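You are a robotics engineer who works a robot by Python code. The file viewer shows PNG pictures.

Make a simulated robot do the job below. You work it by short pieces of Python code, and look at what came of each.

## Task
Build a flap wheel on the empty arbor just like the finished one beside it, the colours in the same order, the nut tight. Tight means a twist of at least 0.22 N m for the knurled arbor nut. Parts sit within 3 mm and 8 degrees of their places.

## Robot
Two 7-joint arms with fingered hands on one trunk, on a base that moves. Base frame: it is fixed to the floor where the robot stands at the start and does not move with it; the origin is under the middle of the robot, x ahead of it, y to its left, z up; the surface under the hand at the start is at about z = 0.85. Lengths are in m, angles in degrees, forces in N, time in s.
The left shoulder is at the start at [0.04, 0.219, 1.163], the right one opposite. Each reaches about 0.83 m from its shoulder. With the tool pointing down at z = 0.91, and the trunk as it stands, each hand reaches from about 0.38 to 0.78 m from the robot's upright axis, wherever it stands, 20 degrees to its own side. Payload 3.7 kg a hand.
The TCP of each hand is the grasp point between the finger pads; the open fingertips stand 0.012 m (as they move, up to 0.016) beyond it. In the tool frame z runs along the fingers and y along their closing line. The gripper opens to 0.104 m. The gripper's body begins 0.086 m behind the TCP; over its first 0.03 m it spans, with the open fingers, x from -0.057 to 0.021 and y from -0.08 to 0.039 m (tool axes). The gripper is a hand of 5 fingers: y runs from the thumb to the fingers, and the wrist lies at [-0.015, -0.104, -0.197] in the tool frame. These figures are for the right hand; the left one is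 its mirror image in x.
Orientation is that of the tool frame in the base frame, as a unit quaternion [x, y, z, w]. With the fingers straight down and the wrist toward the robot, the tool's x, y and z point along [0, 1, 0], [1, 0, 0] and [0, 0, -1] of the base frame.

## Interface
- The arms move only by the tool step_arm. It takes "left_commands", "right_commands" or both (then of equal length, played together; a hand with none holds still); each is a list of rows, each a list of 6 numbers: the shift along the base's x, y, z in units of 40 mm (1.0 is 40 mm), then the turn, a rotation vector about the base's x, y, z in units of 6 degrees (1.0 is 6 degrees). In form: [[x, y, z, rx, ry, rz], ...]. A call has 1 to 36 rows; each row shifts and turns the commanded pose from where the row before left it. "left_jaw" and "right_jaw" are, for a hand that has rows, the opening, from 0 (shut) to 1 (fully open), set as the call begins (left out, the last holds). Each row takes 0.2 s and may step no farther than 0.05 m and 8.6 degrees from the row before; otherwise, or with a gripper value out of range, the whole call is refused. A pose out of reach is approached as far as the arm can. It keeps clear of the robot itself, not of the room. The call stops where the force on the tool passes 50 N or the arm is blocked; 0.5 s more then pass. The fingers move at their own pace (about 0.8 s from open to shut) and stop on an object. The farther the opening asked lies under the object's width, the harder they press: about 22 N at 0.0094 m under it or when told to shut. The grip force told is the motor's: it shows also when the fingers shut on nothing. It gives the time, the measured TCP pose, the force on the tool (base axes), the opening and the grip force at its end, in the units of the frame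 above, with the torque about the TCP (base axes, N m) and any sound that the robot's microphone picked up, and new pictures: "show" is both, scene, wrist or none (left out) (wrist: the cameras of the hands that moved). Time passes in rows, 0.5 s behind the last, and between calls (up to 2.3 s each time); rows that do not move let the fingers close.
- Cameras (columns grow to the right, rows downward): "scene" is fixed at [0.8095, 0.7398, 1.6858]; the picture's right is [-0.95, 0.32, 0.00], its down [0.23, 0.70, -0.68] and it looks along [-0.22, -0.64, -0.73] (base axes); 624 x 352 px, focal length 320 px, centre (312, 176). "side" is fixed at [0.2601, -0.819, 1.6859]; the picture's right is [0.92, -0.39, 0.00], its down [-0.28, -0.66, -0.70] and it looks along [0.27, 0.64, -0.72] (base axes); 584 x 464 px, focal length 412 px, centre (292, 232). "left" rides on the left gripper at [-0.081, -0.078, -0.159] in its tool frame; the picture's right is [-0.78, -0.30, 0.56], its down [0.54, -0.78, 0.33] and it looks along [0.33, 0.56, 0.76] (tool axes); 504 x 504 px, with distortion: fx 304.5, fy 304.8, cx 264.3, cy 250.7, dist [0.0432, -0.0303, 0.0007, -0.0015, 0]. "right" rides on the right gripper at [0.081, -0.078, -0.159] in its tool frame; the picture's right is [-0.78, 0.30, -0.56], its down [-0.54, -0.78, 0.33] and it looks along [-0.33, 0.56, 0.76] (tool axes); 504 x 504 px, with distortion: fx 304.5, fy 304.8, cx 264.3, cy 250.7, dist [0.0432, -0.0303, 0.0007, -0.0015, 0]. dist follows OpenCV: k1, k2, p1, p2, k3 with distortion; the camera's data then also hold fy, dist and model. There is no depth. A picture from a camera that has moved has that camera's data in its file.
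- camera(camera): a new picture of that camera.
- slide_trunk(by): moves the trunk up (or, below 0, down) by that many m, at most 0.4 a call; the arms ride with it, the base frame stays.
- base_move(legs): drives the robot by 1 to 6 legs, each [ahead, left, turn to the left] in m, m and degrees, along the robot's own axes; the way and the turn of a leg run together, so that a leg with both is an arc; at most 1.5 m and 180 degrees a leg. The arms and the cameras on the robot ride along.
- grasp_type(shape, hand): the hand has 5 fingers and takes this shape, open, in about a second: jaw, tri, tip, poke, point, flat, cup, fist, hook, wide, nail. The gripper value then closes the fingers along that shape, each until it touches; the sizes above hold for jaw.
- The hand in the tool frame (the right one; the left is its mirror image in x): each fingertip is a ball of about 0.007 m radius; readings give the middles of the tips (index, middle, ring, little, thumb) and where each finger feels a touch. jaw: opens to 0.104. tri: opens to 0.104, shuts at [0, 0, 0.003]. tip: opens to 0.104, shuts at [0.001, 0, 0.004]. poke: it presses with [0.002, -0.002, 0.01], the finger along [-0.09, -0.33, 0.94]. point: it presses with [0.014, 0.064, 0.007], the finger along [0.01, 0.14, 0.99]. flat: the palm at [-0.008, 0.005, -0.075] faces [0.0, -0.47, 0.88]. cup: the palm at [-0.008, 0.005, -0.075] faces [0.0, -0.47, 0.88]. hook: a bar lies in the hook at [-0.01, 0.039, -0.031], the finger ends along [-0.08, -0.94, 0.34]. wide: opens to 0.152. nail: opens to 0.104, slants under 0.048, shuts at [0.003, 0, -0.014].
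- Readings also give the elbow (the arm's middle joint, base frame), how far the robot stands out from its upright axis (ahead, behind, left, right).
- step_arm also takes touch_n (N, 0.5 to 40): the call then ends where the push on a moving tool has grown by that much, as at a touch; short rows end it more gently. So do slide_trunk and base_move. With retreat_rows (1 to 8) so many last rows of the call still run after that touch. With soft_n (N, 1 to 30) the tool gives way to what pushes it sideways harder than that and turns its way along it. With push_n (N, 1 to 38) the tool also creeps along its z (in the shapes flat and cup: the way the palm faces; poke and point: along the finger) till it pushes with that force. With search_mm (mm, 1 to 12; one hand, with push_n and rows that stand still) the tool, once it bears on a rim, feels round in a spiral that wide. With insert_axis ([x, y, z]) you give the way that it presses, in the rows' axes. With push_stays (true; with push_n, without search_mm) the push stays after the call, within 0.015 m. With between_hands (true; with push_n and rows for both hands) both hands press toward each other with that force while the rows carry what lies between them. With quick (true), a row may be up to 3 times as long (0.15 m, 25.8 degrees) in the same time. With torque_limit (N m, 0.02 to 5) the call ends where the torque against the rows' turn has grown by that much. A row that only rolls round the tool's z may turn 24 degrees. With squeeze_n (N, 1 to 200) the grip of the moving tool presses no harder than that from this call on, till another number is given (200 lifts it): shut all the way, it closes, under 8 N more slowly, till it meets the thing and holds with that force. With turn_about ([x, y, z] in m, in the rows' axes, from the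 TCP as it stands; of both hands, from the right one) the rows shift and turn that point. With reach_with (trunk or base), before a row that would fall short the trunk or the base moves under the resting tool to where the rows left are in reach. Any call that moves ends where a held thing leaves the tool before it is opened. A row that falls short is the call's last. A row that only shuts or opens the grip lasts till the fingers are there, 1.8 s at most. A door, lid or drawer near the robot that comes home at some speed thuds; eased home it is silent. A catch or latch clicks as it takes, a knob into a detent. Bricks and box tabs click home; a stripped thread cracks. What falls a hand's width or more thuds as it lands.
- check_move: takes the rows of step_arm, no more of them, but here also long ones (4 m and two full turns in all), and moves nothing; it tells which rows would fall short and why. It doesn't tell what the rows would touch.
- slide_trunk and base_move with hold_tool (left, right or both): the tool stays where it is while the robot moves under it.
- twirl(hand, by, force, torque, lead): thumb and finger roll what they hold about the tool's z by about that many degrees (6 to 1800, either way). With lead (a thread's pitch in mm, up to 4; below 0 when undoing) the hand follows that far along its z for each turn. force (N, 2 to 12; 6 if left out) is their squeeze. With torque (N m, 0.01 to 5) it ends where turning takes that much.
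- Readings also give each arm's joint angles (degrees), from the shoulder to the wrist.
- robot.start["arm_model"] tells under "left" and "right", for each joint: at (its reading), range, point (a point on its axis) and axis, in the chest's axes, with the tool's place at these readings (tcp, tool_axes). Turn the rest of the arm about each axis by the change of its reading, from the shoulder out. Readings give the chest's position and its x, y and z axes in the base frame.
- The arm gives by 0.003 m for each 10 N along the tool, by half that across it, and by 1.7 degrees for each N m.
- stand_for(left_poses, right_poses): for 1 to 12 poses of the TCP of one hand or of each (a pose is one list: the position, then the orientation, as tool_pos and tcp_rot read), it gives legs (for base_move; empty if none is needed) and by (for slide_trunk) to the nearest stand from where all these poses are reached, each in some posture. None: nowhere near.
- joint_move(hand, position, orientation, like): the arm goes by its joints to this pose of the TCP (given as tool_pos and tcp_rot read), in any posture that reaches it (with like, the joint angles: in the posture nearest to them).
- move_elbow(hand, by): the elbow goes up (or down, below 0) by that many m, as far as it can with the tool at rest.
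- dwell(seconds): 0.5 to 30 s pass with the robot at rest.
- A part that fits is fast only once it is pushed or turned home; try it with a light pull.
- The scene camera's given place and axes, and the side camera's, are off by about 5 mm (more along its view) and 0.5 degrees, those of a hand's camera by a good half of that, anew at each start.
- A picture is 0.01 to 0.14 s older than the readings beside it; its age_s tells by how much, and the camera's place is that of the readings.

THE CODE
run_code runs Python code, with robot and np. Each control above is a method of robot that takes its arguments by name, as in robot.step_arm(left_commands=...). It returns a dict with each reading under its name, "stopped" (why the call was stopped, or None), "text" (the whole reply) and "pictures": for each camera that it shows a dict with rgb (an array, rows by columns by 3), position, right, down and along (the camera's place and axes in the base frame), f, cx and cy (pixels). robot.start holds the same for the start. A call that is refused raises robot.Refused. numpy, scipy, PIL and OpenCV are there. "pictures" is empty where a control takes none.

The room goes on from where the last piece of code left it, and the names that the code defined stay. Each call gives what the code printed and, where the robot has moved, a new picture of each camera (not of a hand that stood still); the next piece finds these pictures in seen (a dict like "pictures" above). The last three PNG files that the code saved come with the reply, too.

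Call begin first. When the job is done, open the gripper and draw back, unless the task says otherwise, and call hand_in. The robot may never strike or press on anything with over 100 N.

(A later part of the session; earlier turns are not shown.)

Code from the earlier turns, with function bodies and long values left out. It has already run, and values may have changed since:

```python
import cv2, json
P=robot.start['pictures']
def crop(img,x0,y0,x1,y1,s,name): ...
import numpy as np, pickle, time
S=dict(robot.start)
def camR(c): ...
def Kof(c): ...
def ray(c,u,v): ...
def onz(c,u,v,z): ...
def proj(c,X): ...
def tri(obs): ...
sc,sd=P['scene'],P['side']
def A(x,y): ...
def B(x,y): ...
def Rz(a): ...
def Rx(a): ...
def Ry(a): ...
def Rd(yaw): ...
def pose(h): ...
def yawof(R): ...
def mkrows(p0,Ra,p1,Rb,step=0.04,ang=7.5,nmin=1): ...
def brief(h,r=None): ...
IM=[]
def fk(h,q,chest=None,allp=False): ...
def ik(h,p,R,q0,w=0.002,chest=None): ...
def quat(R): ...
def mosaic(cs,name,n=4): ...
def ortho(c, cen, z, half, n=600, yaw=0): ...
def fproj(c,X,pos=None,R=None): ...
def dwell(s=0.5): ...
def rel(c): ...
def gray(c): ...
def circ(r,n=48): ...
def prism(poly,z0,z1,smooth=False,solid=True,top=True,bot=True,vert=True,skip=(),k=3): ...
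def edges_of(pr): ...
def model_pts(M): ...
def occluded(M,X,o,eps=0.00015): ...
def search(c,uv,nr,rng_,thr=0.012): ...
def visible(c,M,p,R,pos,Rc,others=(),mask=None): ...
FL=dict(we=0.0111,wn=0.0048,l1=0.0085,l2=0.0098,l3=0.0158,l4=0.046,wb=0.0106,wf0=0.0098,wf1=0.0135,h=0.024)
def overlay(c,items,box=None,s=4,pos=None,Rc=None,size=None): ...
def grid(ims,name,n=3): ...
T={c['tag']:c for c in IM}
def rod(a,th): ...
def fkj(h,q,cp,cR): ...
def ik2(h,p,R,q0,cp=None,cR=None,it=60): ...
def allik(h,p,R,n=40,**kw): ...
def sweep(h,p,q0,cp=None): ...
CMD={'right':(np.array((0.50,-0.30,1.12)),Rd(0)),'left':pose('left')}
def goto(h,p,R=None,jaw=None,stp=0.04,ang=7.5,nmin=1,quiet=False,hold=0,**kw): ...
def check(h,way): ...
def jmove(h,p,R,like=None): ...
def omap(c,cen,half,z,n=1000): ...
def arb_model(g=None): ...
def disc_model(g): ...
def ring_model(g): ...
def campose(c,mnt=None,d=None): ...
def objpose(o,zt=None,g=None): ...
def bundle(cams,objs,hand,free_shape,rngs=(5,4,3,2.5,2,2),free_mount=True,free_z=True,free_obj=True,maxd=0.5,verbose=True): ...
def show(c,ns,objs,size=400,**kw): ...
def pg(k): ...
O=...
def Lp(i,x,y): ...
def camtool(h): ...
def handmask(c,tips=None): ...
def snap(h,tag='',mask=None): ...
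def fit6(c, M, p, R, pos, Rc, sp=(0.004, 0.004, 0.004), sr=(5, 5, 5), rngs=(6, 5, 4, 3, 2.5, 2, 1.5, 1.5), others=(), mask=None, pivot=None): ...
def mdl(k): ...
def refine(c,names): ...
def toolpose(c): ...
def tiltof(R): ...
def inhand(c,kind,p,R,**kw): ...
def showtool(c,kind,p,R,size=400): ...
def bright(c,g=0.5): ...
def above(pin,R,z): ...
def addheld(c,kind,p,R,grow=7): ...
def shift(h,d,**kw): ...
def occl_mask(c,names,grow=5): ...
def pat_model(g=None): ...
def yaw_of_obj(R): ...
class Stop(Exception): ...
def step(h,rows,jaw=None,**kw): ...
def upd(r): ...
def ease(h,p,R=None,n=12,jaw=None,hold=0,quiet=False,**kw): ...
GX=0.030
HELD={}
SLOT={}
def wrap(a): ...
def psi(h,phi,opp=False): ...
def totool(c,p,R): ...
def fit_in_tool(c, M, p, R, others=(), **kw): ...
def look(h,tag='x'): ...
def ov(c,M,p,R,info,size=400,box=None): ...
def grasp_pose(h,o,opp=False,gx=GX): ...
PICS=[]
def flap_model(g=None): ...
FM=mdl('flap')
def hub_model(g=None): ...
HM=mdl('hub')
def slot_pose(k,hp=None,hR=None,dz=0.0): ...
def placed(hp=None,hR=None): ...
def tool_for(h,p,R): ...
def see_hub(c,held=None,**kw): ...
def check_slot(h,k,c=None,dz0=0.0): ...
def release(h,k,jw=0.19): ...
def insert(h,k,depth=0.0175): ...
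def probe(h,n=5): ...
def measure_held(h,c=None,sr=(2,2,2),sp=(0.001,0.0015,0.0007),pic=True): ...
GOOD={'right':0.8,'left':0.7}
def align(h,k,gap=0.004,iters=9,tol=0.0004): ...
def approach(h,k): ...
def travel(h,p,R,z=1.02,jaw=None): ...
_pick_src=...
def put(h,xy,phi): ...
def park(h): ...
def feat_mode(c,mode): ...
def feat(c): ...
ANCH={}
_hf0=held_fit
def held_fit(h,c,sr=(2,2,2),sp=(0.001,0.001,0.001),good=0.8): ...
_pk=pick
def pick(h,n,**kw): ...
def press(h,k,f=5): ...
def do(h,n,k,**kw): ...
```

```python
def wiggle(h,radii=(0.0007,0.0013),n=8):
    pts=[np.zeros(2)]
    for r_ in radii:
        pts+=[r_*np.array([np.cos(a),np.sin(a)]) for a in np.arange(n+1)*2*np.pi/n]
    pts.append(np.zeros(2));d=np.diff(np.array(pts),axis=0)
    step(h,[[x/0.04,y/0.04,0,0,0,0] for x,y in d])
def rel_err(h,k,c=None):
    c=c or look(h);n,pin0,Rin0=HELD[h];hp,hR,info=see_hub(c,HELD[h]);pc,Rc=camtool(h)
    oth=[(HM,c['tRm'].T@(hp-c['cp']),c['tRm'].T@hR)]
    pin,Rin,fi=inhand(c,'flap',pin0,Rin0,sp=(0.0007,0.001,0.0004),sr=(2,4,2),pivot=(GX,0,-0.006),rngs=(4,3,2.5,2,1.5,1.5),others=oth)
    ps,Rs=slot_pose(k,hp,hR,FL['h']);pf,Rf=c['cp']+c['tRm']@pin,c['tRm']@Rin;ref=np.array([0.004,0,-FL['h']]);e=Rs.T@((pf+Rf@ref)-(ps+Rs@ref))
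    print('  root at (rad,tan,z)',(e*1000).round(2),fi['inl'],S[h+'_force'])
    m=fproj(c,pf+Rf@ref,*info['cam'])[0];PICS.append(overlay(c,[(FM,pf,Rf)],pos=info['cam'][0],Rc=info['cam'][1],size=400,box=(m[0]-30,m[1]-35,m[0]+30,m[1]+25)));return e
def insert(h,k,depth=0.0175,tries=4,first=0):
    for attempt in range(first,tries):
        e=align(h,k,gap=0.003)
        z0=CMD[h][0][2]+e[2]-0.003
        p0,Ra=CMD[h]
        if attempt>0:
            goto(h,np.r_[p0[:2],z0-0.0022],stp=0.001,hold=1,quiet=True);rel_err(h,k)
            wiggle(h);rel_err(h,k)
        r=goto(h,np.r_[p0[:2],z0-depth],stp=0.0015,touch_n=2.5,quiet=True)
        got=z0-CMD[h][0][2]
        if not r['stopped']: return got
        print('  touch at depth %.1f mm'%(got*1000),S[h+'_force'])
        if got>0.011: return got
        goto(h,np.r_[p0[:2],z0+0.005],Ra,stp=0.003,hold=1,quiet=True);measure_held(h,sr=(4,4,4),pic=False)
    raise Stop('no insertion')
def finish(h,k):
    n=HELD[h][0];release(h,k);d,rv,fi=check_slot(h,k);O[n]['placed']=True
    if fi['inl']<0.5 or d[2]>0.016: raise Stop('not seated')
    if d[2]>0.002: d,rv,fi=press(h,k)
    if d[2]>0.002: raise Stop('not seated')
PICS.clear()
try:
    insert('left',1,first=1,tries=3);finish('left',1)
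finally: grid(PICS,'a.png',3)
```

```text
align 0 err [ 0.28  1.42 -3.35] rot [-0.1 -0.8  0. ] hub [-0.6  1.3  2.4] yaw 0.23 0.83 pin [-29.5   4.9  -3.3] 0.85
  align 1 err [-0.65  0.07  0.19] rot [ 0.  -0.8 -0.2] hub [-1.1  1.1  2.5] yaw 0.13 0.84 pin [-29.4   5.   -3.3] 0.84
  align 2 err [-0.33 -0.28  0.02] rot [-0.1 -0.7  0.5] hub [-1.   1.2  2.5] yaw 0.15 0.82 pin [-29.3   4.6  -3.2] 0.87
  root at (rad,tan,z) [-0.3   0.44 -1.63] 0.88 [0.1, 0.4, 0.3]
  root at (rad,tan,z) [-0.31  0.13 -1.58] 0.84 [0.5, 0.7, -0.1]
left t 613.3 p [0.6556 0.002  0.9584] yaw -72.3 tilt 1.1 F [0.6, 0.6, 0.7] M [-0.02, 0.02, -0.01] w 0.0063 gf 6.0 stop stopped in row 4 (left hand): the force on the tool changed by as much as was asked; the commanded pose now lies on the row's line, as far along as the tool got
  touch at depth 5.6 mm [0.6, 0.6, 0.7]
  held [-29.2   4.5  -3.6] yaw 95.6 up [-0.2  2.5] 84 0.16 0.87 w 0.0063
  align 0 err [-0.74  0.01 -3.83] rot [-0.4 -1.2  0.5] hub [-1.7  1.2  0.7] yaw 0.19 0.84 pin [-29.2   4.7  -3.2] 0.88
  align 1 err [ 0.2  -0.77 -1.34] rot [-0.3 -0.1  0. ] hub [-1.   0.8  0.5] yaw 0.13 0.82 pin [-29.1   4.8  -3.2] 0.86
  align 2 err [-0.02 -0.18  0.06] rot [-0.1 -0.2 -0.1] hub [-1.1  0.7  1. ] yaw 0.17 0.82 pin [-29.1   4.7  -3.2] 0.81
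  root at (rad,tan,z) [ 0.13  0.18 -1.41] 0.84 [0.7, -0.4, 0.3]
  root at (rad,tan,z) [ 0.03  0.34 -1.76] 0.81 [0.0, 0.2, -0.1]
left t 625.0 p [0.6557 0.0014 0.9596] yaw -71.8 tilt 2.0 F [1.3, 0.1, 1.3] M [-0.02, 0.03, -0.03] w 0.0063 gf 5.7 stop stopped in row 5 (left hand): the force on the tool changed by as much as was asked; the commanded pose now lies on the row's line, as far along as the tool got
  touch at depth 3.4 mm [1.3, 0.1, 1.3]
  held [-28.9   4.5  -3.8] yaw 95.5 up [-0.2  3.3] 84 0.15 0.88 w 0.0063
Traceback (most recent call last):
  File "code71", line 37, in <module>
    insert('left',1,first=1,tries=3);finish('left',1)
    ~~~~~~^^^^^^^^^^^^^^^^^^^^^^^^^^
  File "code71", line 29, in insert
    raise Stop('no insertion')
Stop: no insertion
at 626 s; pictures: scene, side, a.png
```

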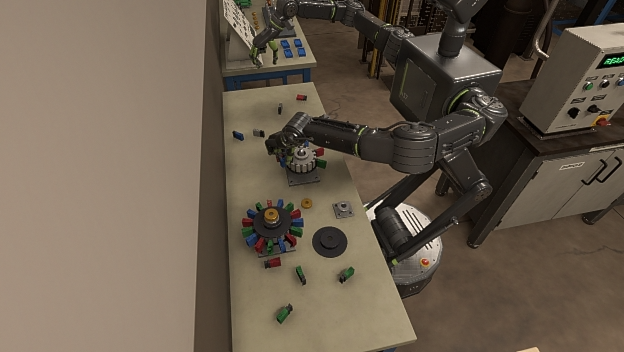

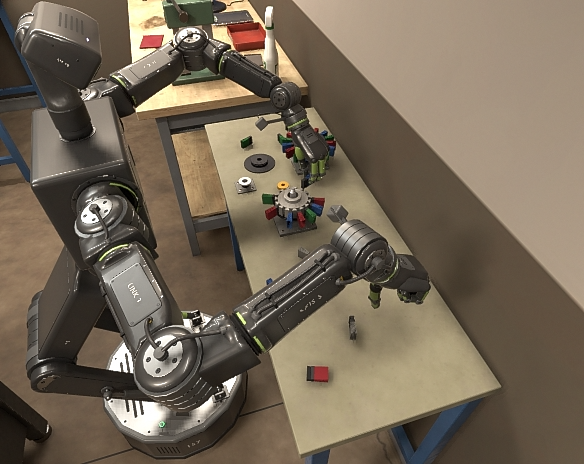

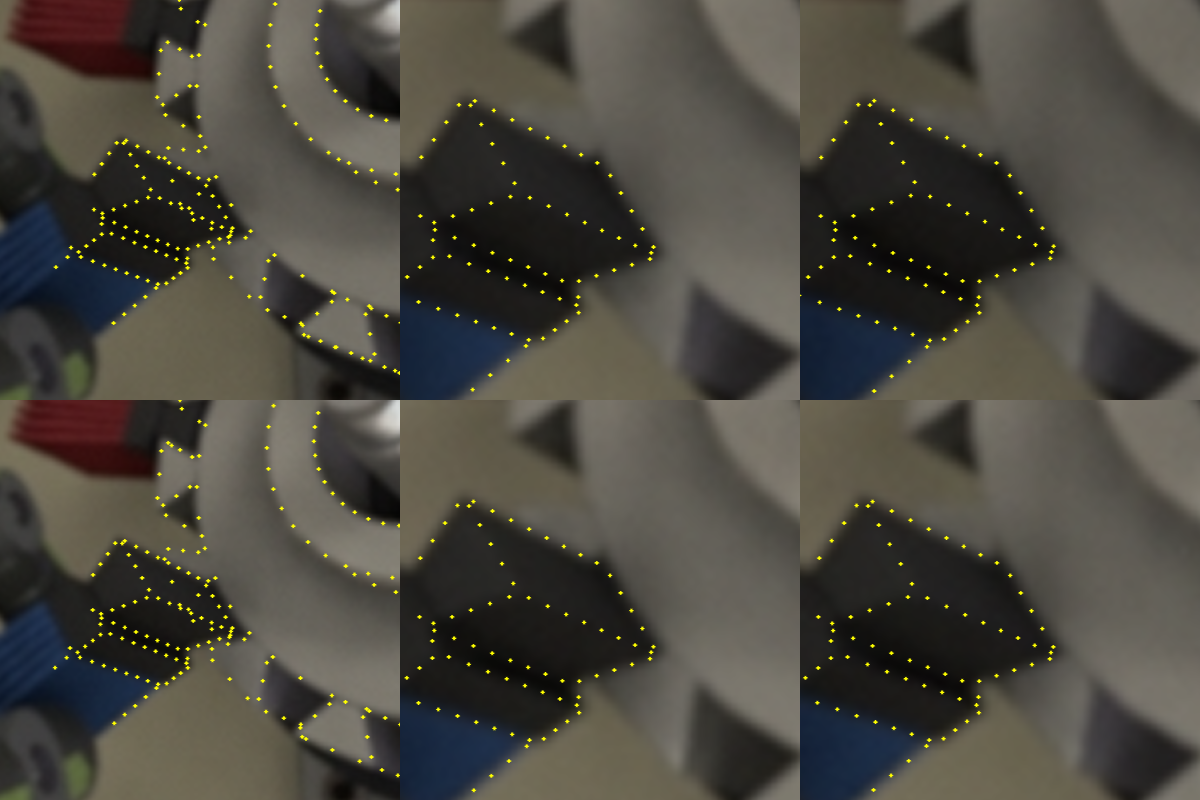

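```python
PICS.clear();h='left';k=1
e=align(h,k,gap=0.003);z0=CMD[h][0][2]+e[2]-0.003;p0,Ra=CMD[h];_,Rs=slot_pose(k)
for d in(-0.001,0,0.001,0.002,0.003,0.004):
    goto(h,np.r_[p0[:2],z0-d],stp=0.001,quiet=True);dwell(1.0);F=np.array(S['left_mean force']);print(d,(Rs.T@F).round(2),S['left_moment']);rel_err(h,k)
    if F[2]>2: break
goto(h,np.r_[p0[:2],z0+0.004],stp=0.002,quiet=True)
grid(PICS[1:],'a.png',3)
```

```text
align 0 err [-0.92  0.04 -0.81] rot [-0.2 -1.  -0.1] hub [-2.   0.3  2.3] yaw 0.24 0.8 pin [-28.8   4.7  -3.5] 0.85
  align 1 err [ 0.5  -0.26 -0.27] rot [-0.1 -0.  -0.1] hub [-1.2  0.4  2.2] yaw 0.14 0.84 pin [-28.8   4.8  -3.4] 0.77
  align 2 err [-0.7   0.56  0.23] rot [ 0.2  1.  -1.7] hub [-1.6 -0.1  1.9] yaw 0.13 0.82 pin [-29.    5.7  -2.7] 0.8
  align 3 err [-0.34  0.08 -0.45] rot [0.1 0.  0.6] hub [-1.6  0.3  1.7] yaw 0.25 0.82 pin [-28.8   5.   -2.9] 0.83
-0.001 [-0.03 -0.01 -0.48] [0.01, -0.02, 0.01]
  root at (rad,tan,z) [-0.86  1.98  1.87] 0.84 [0.1, 0.3, -0.2]
0 [-0.01 -0.09  0.09] [-0.01, 0.04, 0.03]
  root at (rad,tan,z) [-0.77  1.98  0.6 ] 0.86 [-0.5, 0.6, 0.0]
0.001 [ 0.1   0.08 -0.3 ] [0.0, 0.05, -0.02]
  root at (rad,tan,z) [-0.29  2.   -0.53] 0.83 [-0.3, 0.0, 0.1]
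0.002 [ 0.12  0.01 -0.14] [0.0, -0.01, 0.04]
  root at (rad,tan,z) [ 0.02  1.03 -2.08] 0.84 [-0.2, -0.6, 0.2]
0.003 [ 0.2  -0.    0.13] [-0.05, 0.07, 0.01]
  root at (rad,tan,z) [-0.45  1.2  -2.85] 0.85 [0.3, 0.2, 0.1]
0.004 [-0.01  0.09  0.26] [0.0, -0.02, 0.0]
  root at (rad,tan,z) [-0.37  1.07 -2.98] 0.82 [0.3, 0.0, 0.1]
at 642 s; pictures: scene, side, a.png
```

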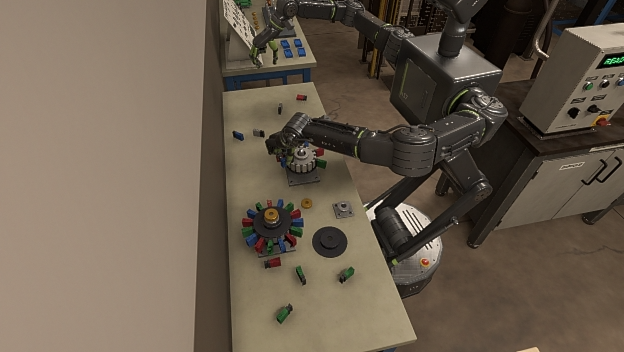

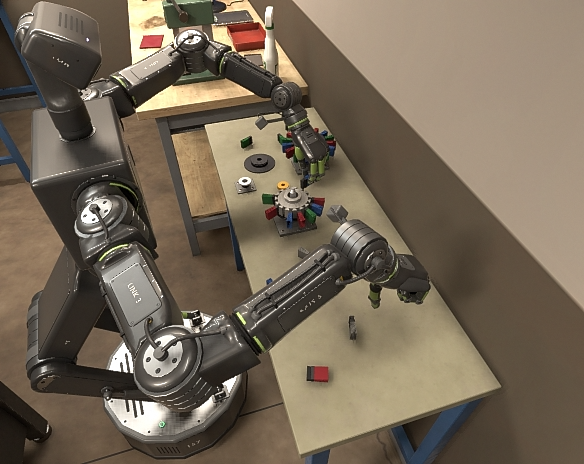

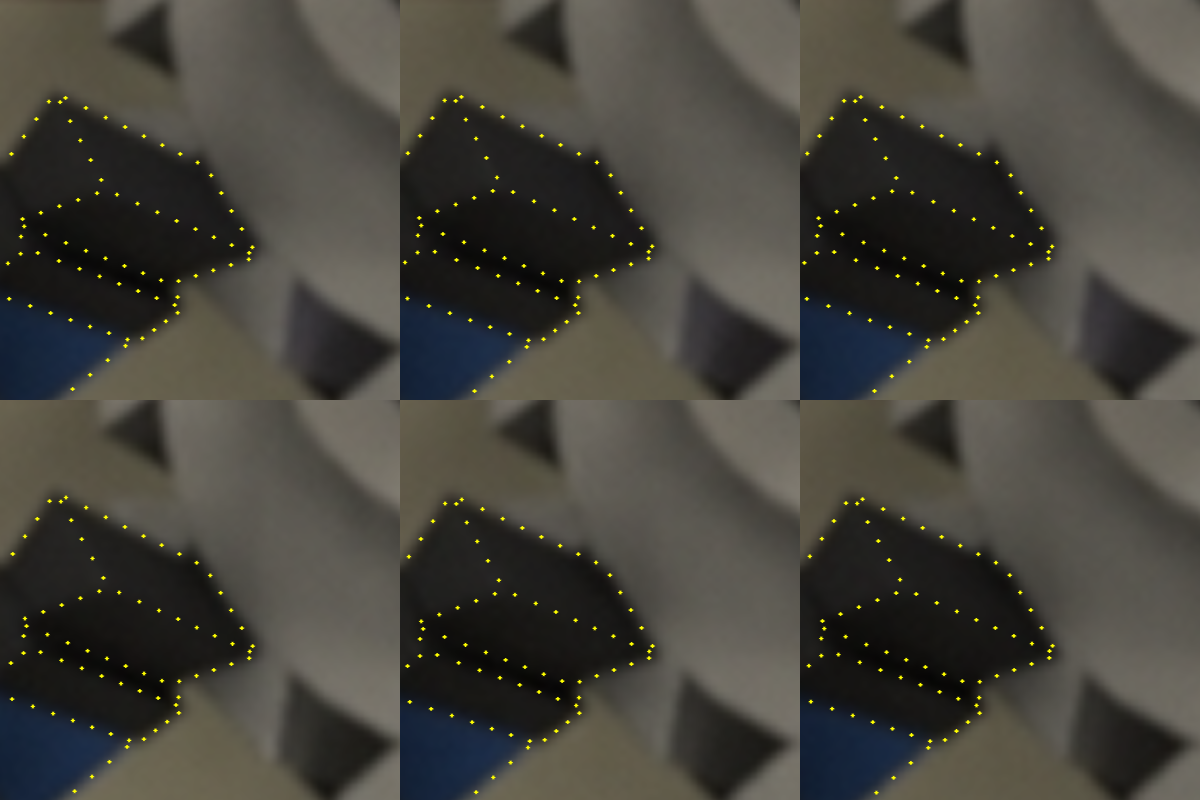

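```python
def featg(c,g):
    f=(c['rgb'].astype(np.float32)/255)**g
    c['feat']=cv2.GaussianBlur(f*(1.7/(g*0.35**(g-1))),(0,0),0.5)
OO={n:dict(kind='flap',x=x,y=y,yaw=a) for n,(x,y,a) in dict(B5=(0.543,0.4748,24.2),G2=(0.665,0.4264,158.4),G3=(0.613,0.3967,-155.6),G4=(0.7088,0.3711,-85.7),G5=(0.7597,0.4216,31.3),B1=(0.4539,-0.2658,102.9),B2=(0.4964,-0.1594,-134.2),R1=(0.6272,-0.2648,96.7),R2=(0.5724,-0.3044,-55.8),G1=(0.4263,-0.5642,14.6)).items()}
for cams in([T['L%d'%i] for i in range(5)],[T[k] for k in('cal0','cal1','cal2','cal3','cal4','cal5','hub1')]):
  for g in(0.5,1,1.5,2.2):
    out=[]
    for c in cams:
        featg(c,g);pos,Rc=campose(c,None,c['d'])
        for n,o in OO.items():
            po,Ro=objpose(o);D=np.linalg.norm(po-pos)
            if D>0.36 or visible(c,FM,po,Ro,pos,Rc)[0].sum()<100: continue
            p1,R1,info=fit6(c,FM,po,Ro,pos,Rc,sp=(0.01,0.01,0.01),sr=(0.3,0.3,3),pivot=(0.022,0,-0.014),rngs=(2.5,2,1.5,1.5,1.5,1.5,1.5))
            out.append((p1-po)@(po-pos)/D/D**2)
        c.pop('feat')
    print(cams[0]['hand'],g,len(out),'depth bias at 0.2 m (mm): %.2f +- %.2f'%(np.mean(out)*40,np.std(out)*40))
cs=[c for c in IM if c['hand']=='left'][-8:-6]
for g in(1,1.5,2.2):
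    for c in cs:
        featg(c,g);p1,R1,info=inhand(c,'flap',HELD['left'][1],HELD['left'][2],sp=(0.003,0.003,0.005),sr=(3,3,3),pivot=(GX,0,-0.006),rngs=(3,2.5,2,1.5,1.5,1.5,1.5));hp,hR,hi=see_hub(c,HELD['left'],sp=(0.004,0.004,0.005));print(g,(p1*1000).round(1),info['inl'],((hp-objpose(O['hub'])[0])*1000).round(1),hi['inl'],((c['tp']-c['cp'])*1000).round(1));c.pop('feat')
```

```text
left 0.5 17 depth bias at 0.2 m (mm): 1.61 +- 1.11
left 1 17 depth bias at 0.2 m (mm): 0.59 +- 0.83
left 1.5 17 depth bias at 0.2 m (mm): -0.34 +- 0.62
left 2.2 17 depth bias at 0.2 m (mm): -1.41 +- 0.54
right 0.5 22 depth bias at 0.2 m (mm): 0.64 +- 0.60
right 1 22 depth bias at 0.2 m (mm): 0.04 +- 0.50
right 1.5 22 depth bias at 0.2 m (mm): -0.46 +- 0.50
right 2.2 22 depth bias at 0.2 m (mm): -1.03 +- 0.58
1 [-29.1   5.6  -2.9] 0.81 [-1.6 -0.1  1.9] 0.82 [ 0.   1.4 -0.3]
1 [-28.9   4.9  -3. ] 0.85 [-1.7  0.3  1.7] 0.82 [ 1.1  0.4 -0.6]
1.5 [-29.6   4.9  -4.3] 0.75 [-1.6 -0.1  1.8] 0.82 [ 0.   1.4 -0.3]
1.5 [-29.4   4.2  -4.6] 0.77 [-1.6  0.3  1.5] 0.84 [ 1.1  0.4 -0.6]
2.2 [-30.3   4.   -6.3] 0.59 [-1.6 -0.2  1.5] 0.81 [ 0.   1.4 -0.3]
2.2 [-30.    3.4  -6.4] 0.52 [-1.6  0.2  1.2] 0.83 [ 1.1  0.4 -0.6]
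at 642 s; pictures: none, as the robot has not moved
```

```python
GAM={'left':1.5,'right':1.0}
def feat(c):
    if 'feat' not in c: featg(c,GAM.get(c.get('hand'),1.0))
    return c['feat']
GOOD['left']=0.68
PV=np.array([GX,0,-0.006])
def on_anchor(h,pin,Rin,z):
    q=pin+Rin@PV;d=q-camtool(h)[0];return pin+d/d[2]*(z-q[2])
def held_fit(h,c,sr=(2,2,2),sp=(0.001,0.001,0.001),good=0.8):
    n,pin,Rin=HELD[h];z,sz=ANCH[n];HELD[h]=[n,on_anchor(h,pin,Rin,z),Rin]
    return _hf0(h,c,sr,(sp[0],sp[1],sz),good)
def rel_err(h,k,c=None,pic=True):
    c=c or look(h);n,pin0,Rin0=HELD[h];hp,hR,info=see_hub(c,HELD[h]);pc,Rc=camtool(h)
    oth=[(HM,c['tRm'].T@(hp-c['cp'])+[0,0,0.002],c['tRm'].T@hR)]
    pin,Rin,fi=inhand(c,'flap',on_anchor(h,pin0,Rin0,ANCH[n][0]),Rin0,sp=(0.001,0.001,0.0001),sr=(2,4,2),pivot=PV,rngs=(4,3,2.5,2,1.5,1.5),others=oth)
    ps,Rs=slot_pose(k,hp,hR,FL['h']);pf,Rf=c['cp']+c['tRm']@pin,c['tRm']@Rin;ref=np.array([0.004,0,-FL['h']]);e=Rs.T@((pf+Rf@ref)-(ps+Rs@ref))
    print('  root at (rad,tan,z)',(e*1000).round(2),fi['inl'],S[h+'_force'])
    m=fproj(c,pf+Rf@ref,*info['cam'])[0]
    if pic: PICS.append(overlay(c,[(FM,pf,Rf)],pos=info['cam'][0],Rc=info['cam'][1],size=400,box=(m[0]-30,m[1]-35,m[0]+30,m[1]+25)))
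    return e
def insert(h,k,depth=0.0175,tries=4,first=0):
    for attempt in range(first,tries):
        e=align(h,k,gap=0.003);n=HELD[h][0]
        z0=CMD[h][0][2]+e[2]-0.003
        p0,Ra=CMD[h]
        if attempt>1:
            goto(h,np.r_[p0[:2],z0-0.0022],stp=0.001,hold=1,quiet=True);wiggle(h)
        r=goto(h,np.r_[p0[:2],z0-depth],stp=0.0015,touch_n=2.5,quiet=True)
        got=z0-CMD[h][0][2]
        if not r['stopped']: return got
        print('  touch at depth %.1f mm'%(got*1000),S[h+'_force'])
        if got>0.011: return got
        e=rel_err(h,k)
        if abs(e[2])<0.0045: ANCH[n]=(ANCH[n][0]+e[2]*0.85,0.00015);print('  anchor',ANCH[n])
        goto(h,np.r_[p0[:2],z0+0.004],Ra,stp=0.003,hold=1,quiet=True);measure_held(h,sr=(4,4,4),pic=False)
    raise Stop('no insertion')
_ps=_pick_src.replace("sq=10","sq=6,lift=0.04").replace("step(h,[[0]*6]*2,jaw=0.008,squeeze_n=200);","").replace("shift(h,(0,0,0.012),stp=0.004,quiet=True);shift(h,(0,0,0.04),stp=0.015,hold=1,quiet=True)","shift(h,(0,0,0.008),stp=0.003,quiet=True);shift(h,(0,0,lift),stp=0.012,hold=1,quiet=True)")
_ps=_ps.replace("po,Ro=objpose(o);t=fit_in_tool(c,FM,po+d,Ro,sp=(0.004,0.004,0.0015)","po,Ro=objpose(o);po=po-[0,0,dzt];t=fit_in_tool(c,FM,po+d,Ro,sp=(0.004,0.004,0.0004)").replace("c=look(h);best=None","c=look(h);best=None;dzt=c['tp'][2]-c['cp'][2]")
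_ps=_ps.replace("    step(h,[[0]*6]*3,jaw=0.0,squeeze_n=sq)\n","    zs=[S[h+'_tool_pos'][2]];step(h,[[0]*6]*3,jaw=0.0,squeeze_n=sq);zs+=[S[h+'_tool_pos'][2],pg2[2]+dzt]\n    ANCH[n]=(np.mean(zs)-(ZT[0]+FL['h']+PV[2]),0.0003);print('  anchor',ANCH[n],np.round(zs,4))\n")
exec(_ps)
PICS.clear();h='left';n,pin,Rin=HELD[h];ANCH[n]=((pin+Rin@PV)[2]-0.002,0.00015);print(ANCH[n])
try:
    measure_held(h);insert(h,1);finish(h,1)
finally: grid(PICS,'a.png',3)
```

```text
(np.float64(0.002188303729955367), 0.00015)
  held [-29.8   2.6  -4.5] yaw 95.9 up [-1.4  1.3] 83 0.18 0.75 w 0.0049
  align 0 err [ 0.45 -2.49 -1.72] rot [1.3 0.7 1.3] hub [-1.  -0.2  2.6] yaw 0.20 0.83 pin [-29.8   2.7  -4.5] 0.82
  align 1 err [-1.03  0.62  0.18] rot [0.3 0.2 0.4] hub [-2.  -0.1  2.7] yaw 0.35 0.83 pin [-29.8   2.6  -4.5] 0.8
  align 2 err [ 0.53 -0.65 -0.15] rot [-0.4 -0.2  1.7] hub [-1.8  0.1  2.7] yaw 0.17 0.81 pin [-29.9   2.3  -4.7] 0.74
  align 3 err [ 0.43 -0.65 -0.16] rot [-0.4  0.2  0.1] hub [-1.3 -0.   2.5] yaw 0.16 0.83 pin [-29.8   2.3  -4.6] 0.78
  align 4 err [-0.21  0.22  0.17] rot [-0.2  0.3  0. ] hub [-1.7  0.1  2.7] yaw 0.16 0.83 pin [-29.8   2.3  -4.6] 0.8
  slot 1 off [0.3 0.  1.1] rot [-0.2  3.8  0.3] 112 0.82 hub yaw 0.17 0.84
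at 656 s; pictures: scene, left, side, a.png
```

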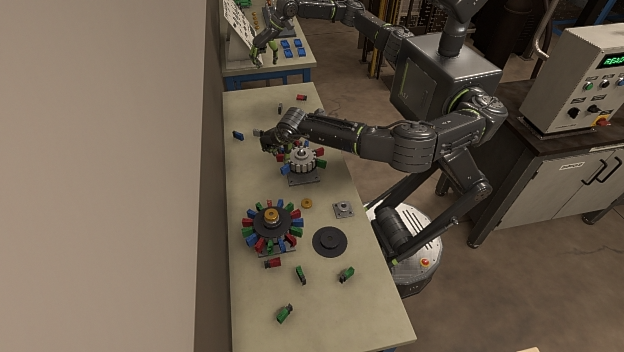

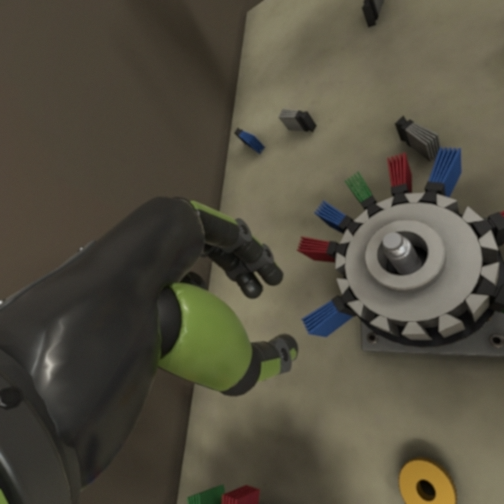

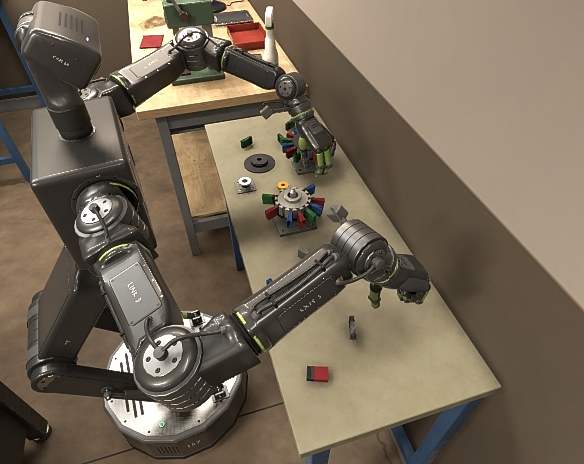

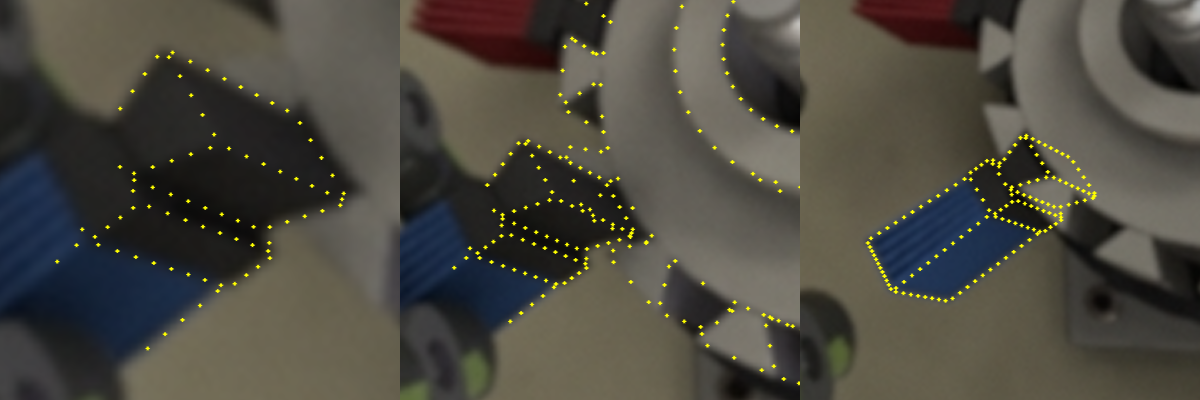

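```python
def do(h,n,k,**kw):
    assert 'GBR'[k%3]==n[0] and k not in SLOT
    if not HELD.get(h): pick(h,n,**kw)
    assert HELD[h][0]==n
    approach(h,k);insert(h,k);finish(h,k)
PICS.clear()
try:
    travel('left',(0.60,0.28,1.03),Rd(10))
    pick('left','G3');print(S['left_joint angles'])
    travel('left',(0.58,0.30,1.0),Rd(40),z=1.0);measure_held('left')
    do('left','G3',3)
finally: grid(PICS,'a.png',3)
```

```text
G3 seen [-1.1 -1.5  1.3] yaw -155.9 124 0.18 0.7
  anchor (np.float64(0.0033631386554959786), 0.0003) [0.8763 0.8755 0.8762]
  grip 0.0078 5.2 [[-0.0079, 0.0057, 0.004], [0.0088, 0.0074, 0.0045], None, None, [-0.0006, -0.005, 0.0024]]
  held [-30.2   0.7  -2.6] yaw 90.1 up [1.  0.1] 94 0.2 0.81 w 0.0074
[109.6, 44.7, -127.9, 89.7, 88.3, -100.2, 153.7]
  held [-30.1   0.1  -2. ] yaw 88.5 up [ 0.7 -1.3] 91 0.14 0.63 w 0.0084
  held [-29.8  -0.3  -2.7] yaw 87.6 up [ 0.6 -0. ] 91 0.17 0.69 w 0.0086
  align 0 err [-1.59  1.22 -0.41] rot [-0.   0.   0.1] hub [-1.7 -1.   2.6] yaw 0.12 0.84 pin [-29.7  -0.4  -2.7] 0.73
  align 1 err [-0.53 -0.04  0.36] rot [ 0.1 -0.  -0.1] hub [-1.7 -1.5  3. ] yaw 0.20 0.82 pin [-29.7  -0.4  -2.7] 0.71
  align 2 err [ 0.02 -0.23  0.29] rot [ 0.  -0.1 -0.1] hub [-1.5 -1.5  3.2] yaw 0.22 0.84 pin [-29.7  -0.4  -2.8] 0.69
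  slot 3 off [0.9 0.  1.3] rot [-0.6  5.6  0.3] 108 0.87 hub yaw 0.09 0.84
at 698 s; pictures: scene, left, side, a.png
```

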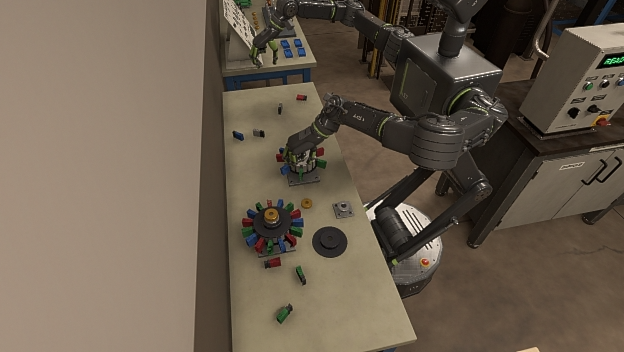

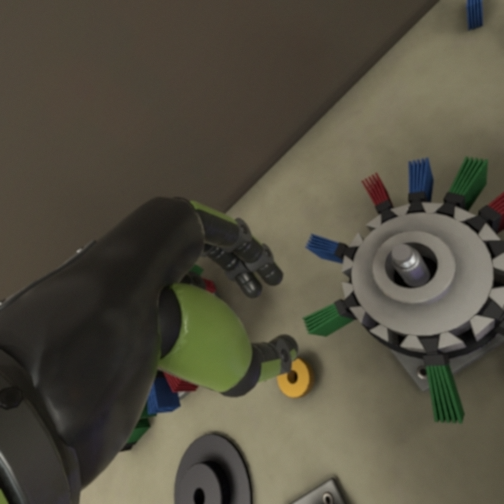

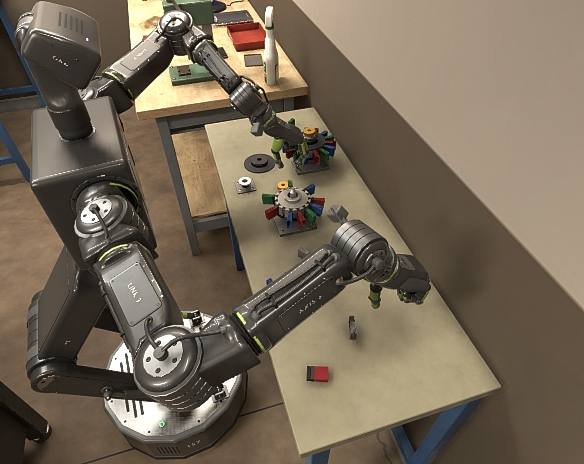

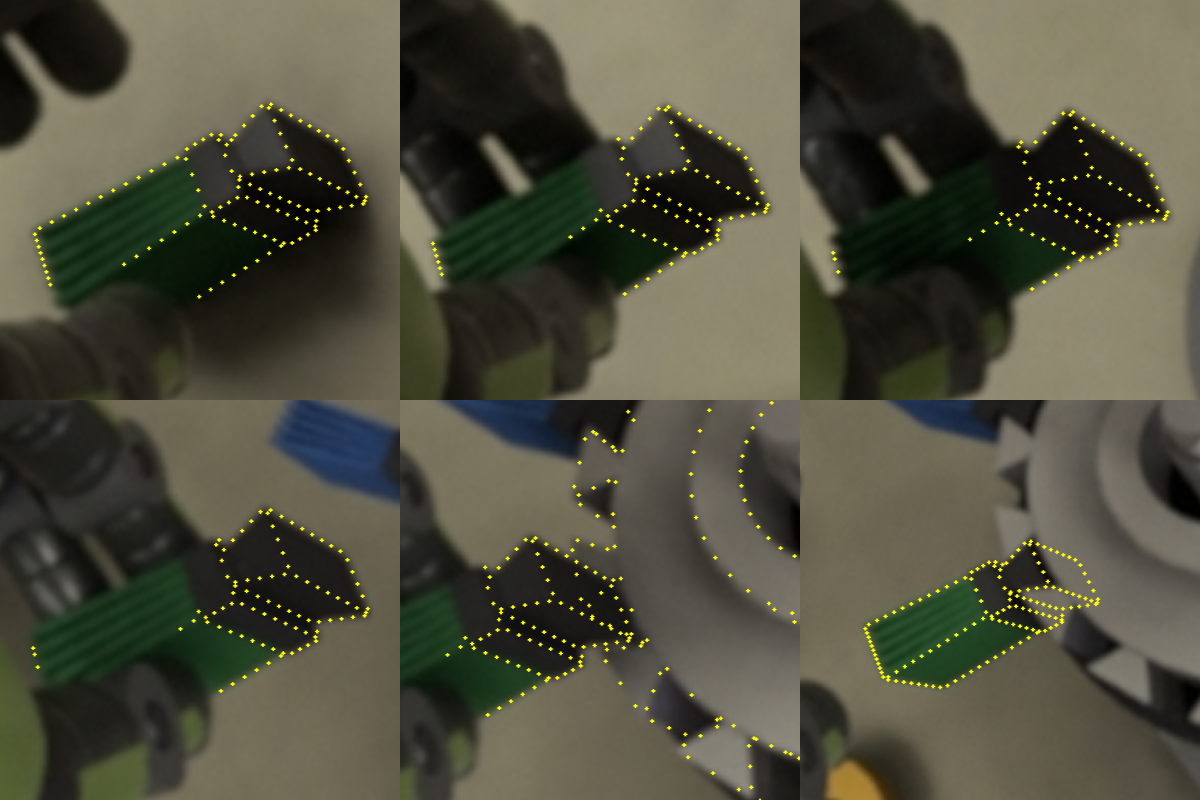

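```python
def shake(h,n=2):
    for i in range(n):
        step(h,[[0.2,0,0,0,0,0.4],[0,0,0.1,0,0,0.4],[-0.2,0,0,0,0,-0.4],[0,0,-0.1,0,0,-0.4]]*2+[[0]*6]);measure_held(h,pic=(i==n-1));print('   ',S[h+'_finger_force'],S[h+'_touch'])
PICS.clear();GZ=0.006
try:
    travel('left',(0.62,0.25,1.02),Rd(0))
    pick('left','G4',opp=True,lift=0.0);shake('left')
    put('left',(0.75,0.01),-90);park('left')
finally: GZ=0.0025;grid(PICS,'a.png',3)
```

```text
G4 seen [-1.1 -2.   1.6] yaw -85.5 85 0.2 0.91
  anchor (np.float64(0.0008768832716691266), 0.0003) [0.8739 0.8739 0.8727]
  grip 0.0072 6.3 [[-0.0091, 0.0053, 0.0036], [0.0087, 0.0037, 0.0038], None, None, [-0.0011, -0.0077, 0.003]]
  held [30.7  0.1 -4.6] yaw -90.2 up [4.7 1. ] 34 0.2 0.94 w 0.0072
  held [30.6  0.2 -4.4] yaw -90.4 up [4.7 1.3] 34 0.15 0.88 w 0.0072
    6.2 [[-0.0092, 0.0053, 0.0048], [0.0093, 0.0043, 0.0041], None, None, [-0.0012, -0.0089, 0.0029]]
  held [30.7 -0.1 -4.5] yaw -90.0 up [4.7 1.2] 34 0.2 0.94 w 0.0072
    6.0 [[-0.0082, 0.005, 0.0044], [0.0094, 0.0038, 0.0033], None, None, [-0.0009, -0.0082, 0.0036]]
  held [31.  -1.4 -4.8] yaw -88.5 up [3.  0.6] 31 0.16 0.94 w 0.0061
left t 726.4 p [0.7523 0.0109 0.8725] yaw -1.1 tilt 3.1 F [-0.3, -0.3, 2.2] M [-0.02, 0.0, 0.0] w 0.0049 gf 6.2 stop stopped in row 9 (left hand): the force on the tool changed by as much as was asked; the commanded pose now lies on the row's line, as far along as the tool got
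  put down at [ 1.4  1.8 -1. ]
  stands [2.5 1.2 0.3] -93.4 0.9
at 736 s; pictures: scene, left, side, a.png
```

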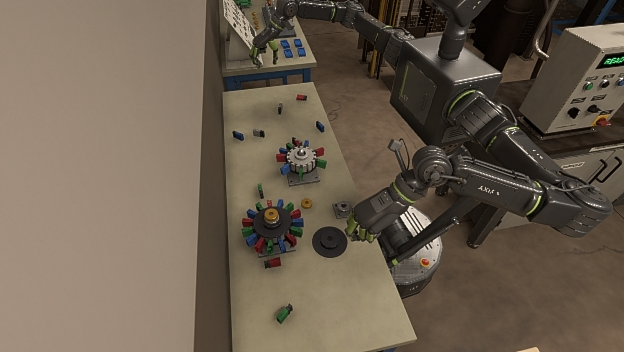

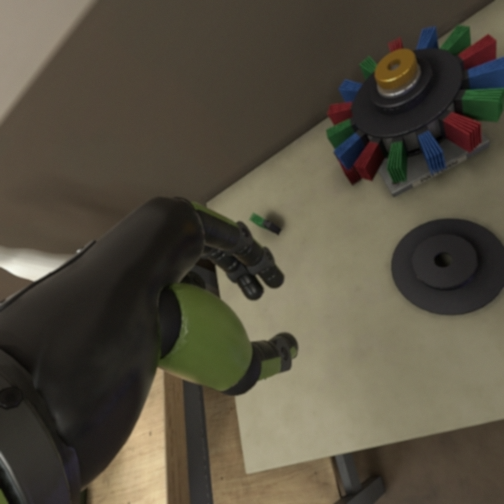

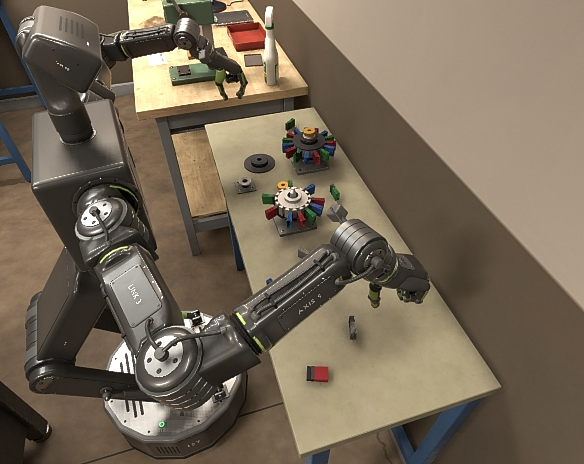

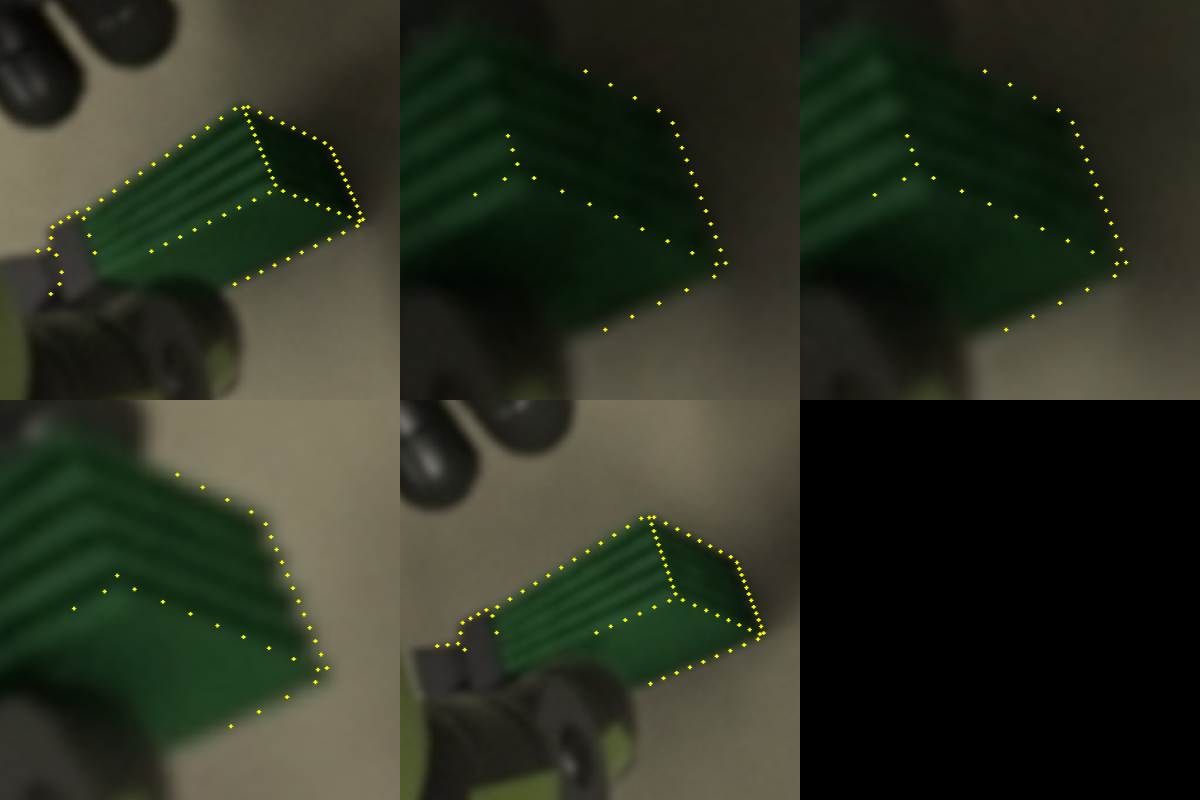

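```python
PICS.clear()
try:
    do('right','G4',9)
    travel('right',(0.60,-0.25,1.02),Rd(10))
finally: grid(PICS,'a.png',3)
```

```text
G4 seen [-1.4 -0.5 -0.1] yaw -92.9 123 0.16 0.95
  anchor (np.float64(0.0030203812529279173), 0.0003) [0.8757 0.8751 0.8761]
  grip 0.008 6.3 [[0.0077, 0.0026, 0.0044], [-0.0089, 0.0056, 0.0043], None, None, [-0.0004, -0.0082, 0.0031]]
  held [29.6 -3.2 -3.4] yaw -87.3 up [ 1.4 -0.9] 93 0.17 0.86 w 0.0081
  held [29.9 -2.9 -3.3] yaw -87.8 up [ 1.6 -0.6] 94 0.26 0.93 w 0.0072
  align 0 err [ 0.35 -0.24 -1.47] rot [-0.1  1.5  0.1] hub [-0.8 -0.3  0.8] yaw 0.21 0.9 pin [30.2 -2.9 -2.7] 0.95
  align 1 err [-0.17 -0.04 -1.01] rot [-0.1 -0.1  0. ] hub [-0.5 -0.1  0.3] yaw 0.23 0.91 pin [30.2 -2.9 -2.6] 0.95
  slot 9 off [ 0.8 -0.1  1.6] rot [-0.3  5.4  0. ] 108 0.87 hub yaw 0.17 0.89
at 772 s; pictures: scene, right, side, a.png
```

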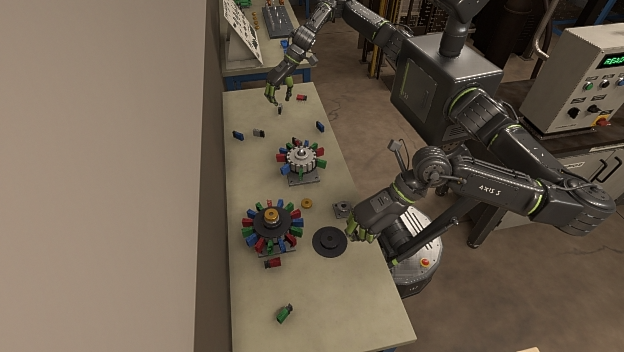

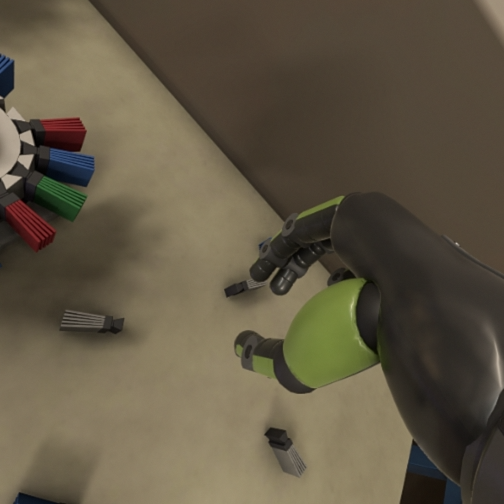

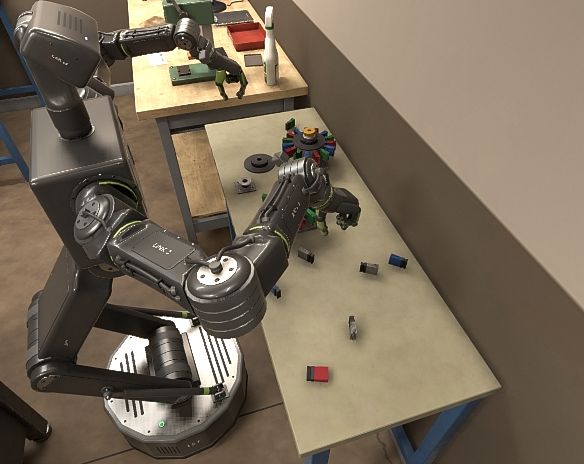

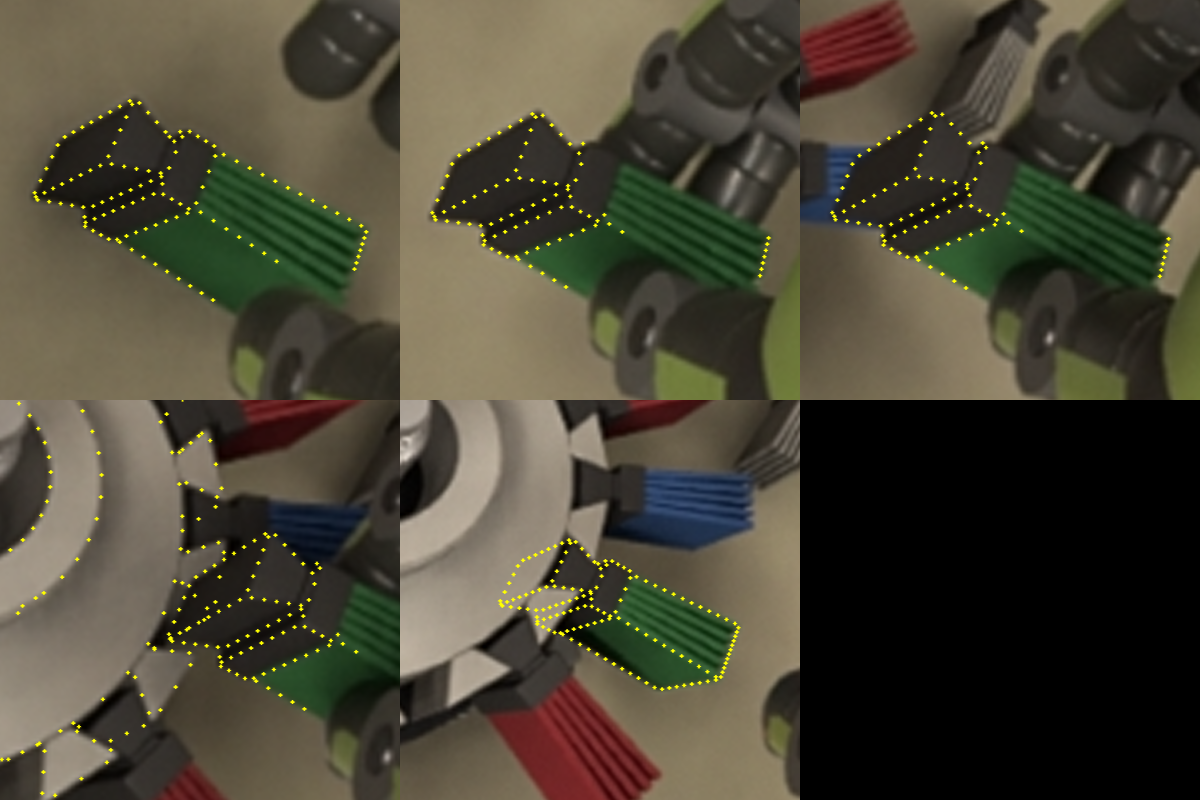

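```python
nW=np.array([np.cos(np.radians(-6.2)),np.sin(np.radians(-6.2)),0])
def wall_line(c):
    pos,Rc=campose(c,None,c.get('d'));im=cv2.GaussianBlur(c['rgb'][...,0].astype(np.float32),(0,0),1);pts=[]
    for v in range(5,130,8):
        row=im[v,380:500];g=np.diff(row);j=g.argmax()
        if g[j]>8: pts.append((380+j+0.5,v))
    out=[]
    for u,v in pts:
        p=cv2.undistortPoints(np.array([[[u,v]]],float),Kof(c),np.array(c['dist'],float))[0,0];w=Rc@np.array([p[0],p[1],1.]);out.append(w[2]/(w@nW))
    return pos@nW,pos[2],np.median(out) if len(out)>3 else None
rows=[];P['right']['hand']='right'
for c in [P['right'],T['cal6'],T['arb3'],T['arb4'],T['arb5'],T['afterdrive']]:
    s,z,m=wall_line(c);print(c.get('tag'),s,z,m)
    if m is not None: rows.append((s,z,m))
A_=np.array([[m,-1] for s,z,m in rows]);b=np.array([m*s-z for s,z,m in rows]);print('wall s,z',np.linalg.lstsq(A_,b,rcond=None)[0])
c=T['hub1'];print([onz(c,u,v,0.85)@nW for u,v in((130,32),(230,125),(300,190))], np.array([0.7715,-0.286,0])@nW)
```

```text
None 0.3307678505692566 1.3065734999395027 -0.28712352242325084
cal6 0.4013339624142352 1.0649344909917557 None
arb3 0.5848858869649389 1.1865388824599303 None
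arb4 0.49411552890165444 1.1953547854162312 None
arb5 0.4851808026965437 1.2064780255742487 None
afterdrive 0.5336960445669905 1.2066086962884646 None
wall s,z [0.3718 1.2948]
[np.float64(0.8542447902204824), np.float64(0.8569052669976908), np.float64(0.8594144409984801)] 0.7978752844365639
at 772 s; pictures: none, as the robot has not moved
```

```python
rows=[(0.33077,1.30657,-0.28712)]
for c,pts in((sd,((386.7,100),(510,231.7))),(sc,((204,30),(195,330)))):
    ms=[]
    for u,v in pts:
        im=cv2.GaussianBlur(c['rgb'][...,0].astype(np.float32),(0,0),1);g=np.abs(np.diff(im[int(v),int(u)-8:int(u)+9]));u2=int(u)-8+g.argmax()+0.5
        o,w=ray(c,u2,int(v));ms.append(w[2]/(w@nW))
    print(ms);rows.append((o@nW,o[2],np.mean(ms)))
A_=np.array([[m,-1] for s,z,m in rows]);b=np.array([m*s-z for s,z,m in rows]);x=np.linalg.lstsq(A_,b,rcond=None)[0];print('wall s,z',x,A_@x-b)
```

```text
[np.float64(-1.0075664333965488), np.float64(-1.0093559121837763)]
[np.float64(-3.8007053662657744), np.float64(-3.627390491432625)]
wall s,z [0.8678 1.1561] [-0.0037  0.0047 -0.001 ]
at 772 s; pictures: none, as the robot has not moved
```

```python
_ps2=_ps.replace("sq=6,lift=0.04","sq=6,lift=0.04,lean=np.eye(3),side=None").replace("travel(h,pg_+[0,0,0.05],Rg,jaw=jw,z=z)","""Rg=Rg@lean
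    if side is None: travel(h,pg_+[0,0,0.05],Rg,jaw=jw,z=z)
    else:
        travel(h,pg_+[0,0,0.05]+side,Rg,jaw=jw,z=z)
        if goto(h,pg_+[0,0,0.05],Rg,stp=0.004,touch_n=3,quiet=True)['stopped']: raise Stop('touched')""").replace("Rg=Rd(psi(h,yaw_of_obj(R1),opp))","Rg=Rd(psi(h,yaw_of_obj(R1),opp))@lean")
exec(_ps2)
PICS.clear();GZ=0.006
try:
    pick('right','B3',opp=True,lift=0.0,gx=0.031,lean=Ry(-12),side=-0.04*nW)
    shift('right',(-0.0,0,0.03),stp=0.01,quiet=True);shift('right',-0.03*nW,stp=0.01,quiet=True);measure_held('right')
    put('right',(0.75,0.01),90);park('right')
finally: GZ=0.0025;grid(PICS,'a.png',3)
```

```text
B3 seen [-0.4 -2.9 -0.2] yaw 131.0 86 0.15 0.85
  anchor (np.float64(-4.7396079716488515e-07), 0.0003) [0.8727 0.8724 0.8728]
  grip 0.0078 6.0 [[0.0091, 0.0078, 0.0033], [-0.0083, 0.0048, 0.0044], None, None, [-0.0003, -0.0061, 0.0023]]
  held [-31.4  -3.    1.1] yaw 84.3 up [  2.  -13.5] 34 0.18 1.0 w 0.0077
  held [-31.4  -3.3   1.2] yaw 84.0 up [  1.4 -13.7] 33 0.19 1.0 w 0.0077
  held [-28.   -2.1   3.1] yaw 84.8 up [  2.4 -16.9] 39 0.2 0.9 w 0.0073
right t 797.3 p [0.7511 0.0091 0.8753] yaw 4.9 tilt 17.4 F [-0.5, -0.7, 1.4] M [0.03, 0.0, -0.02] w 0.0063 gf 5.8 stop stopped in row 10 (right hand): the force on the tool changed by as much as was asked; the commanded pose now lies on the row's line, as far along as the tool got
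  put down at [1.1 1.3 1.9]
  stands [2.6 2.  1.6] 91.0 0.89
at 806 s; pictures: scene, right, side, a.png
```

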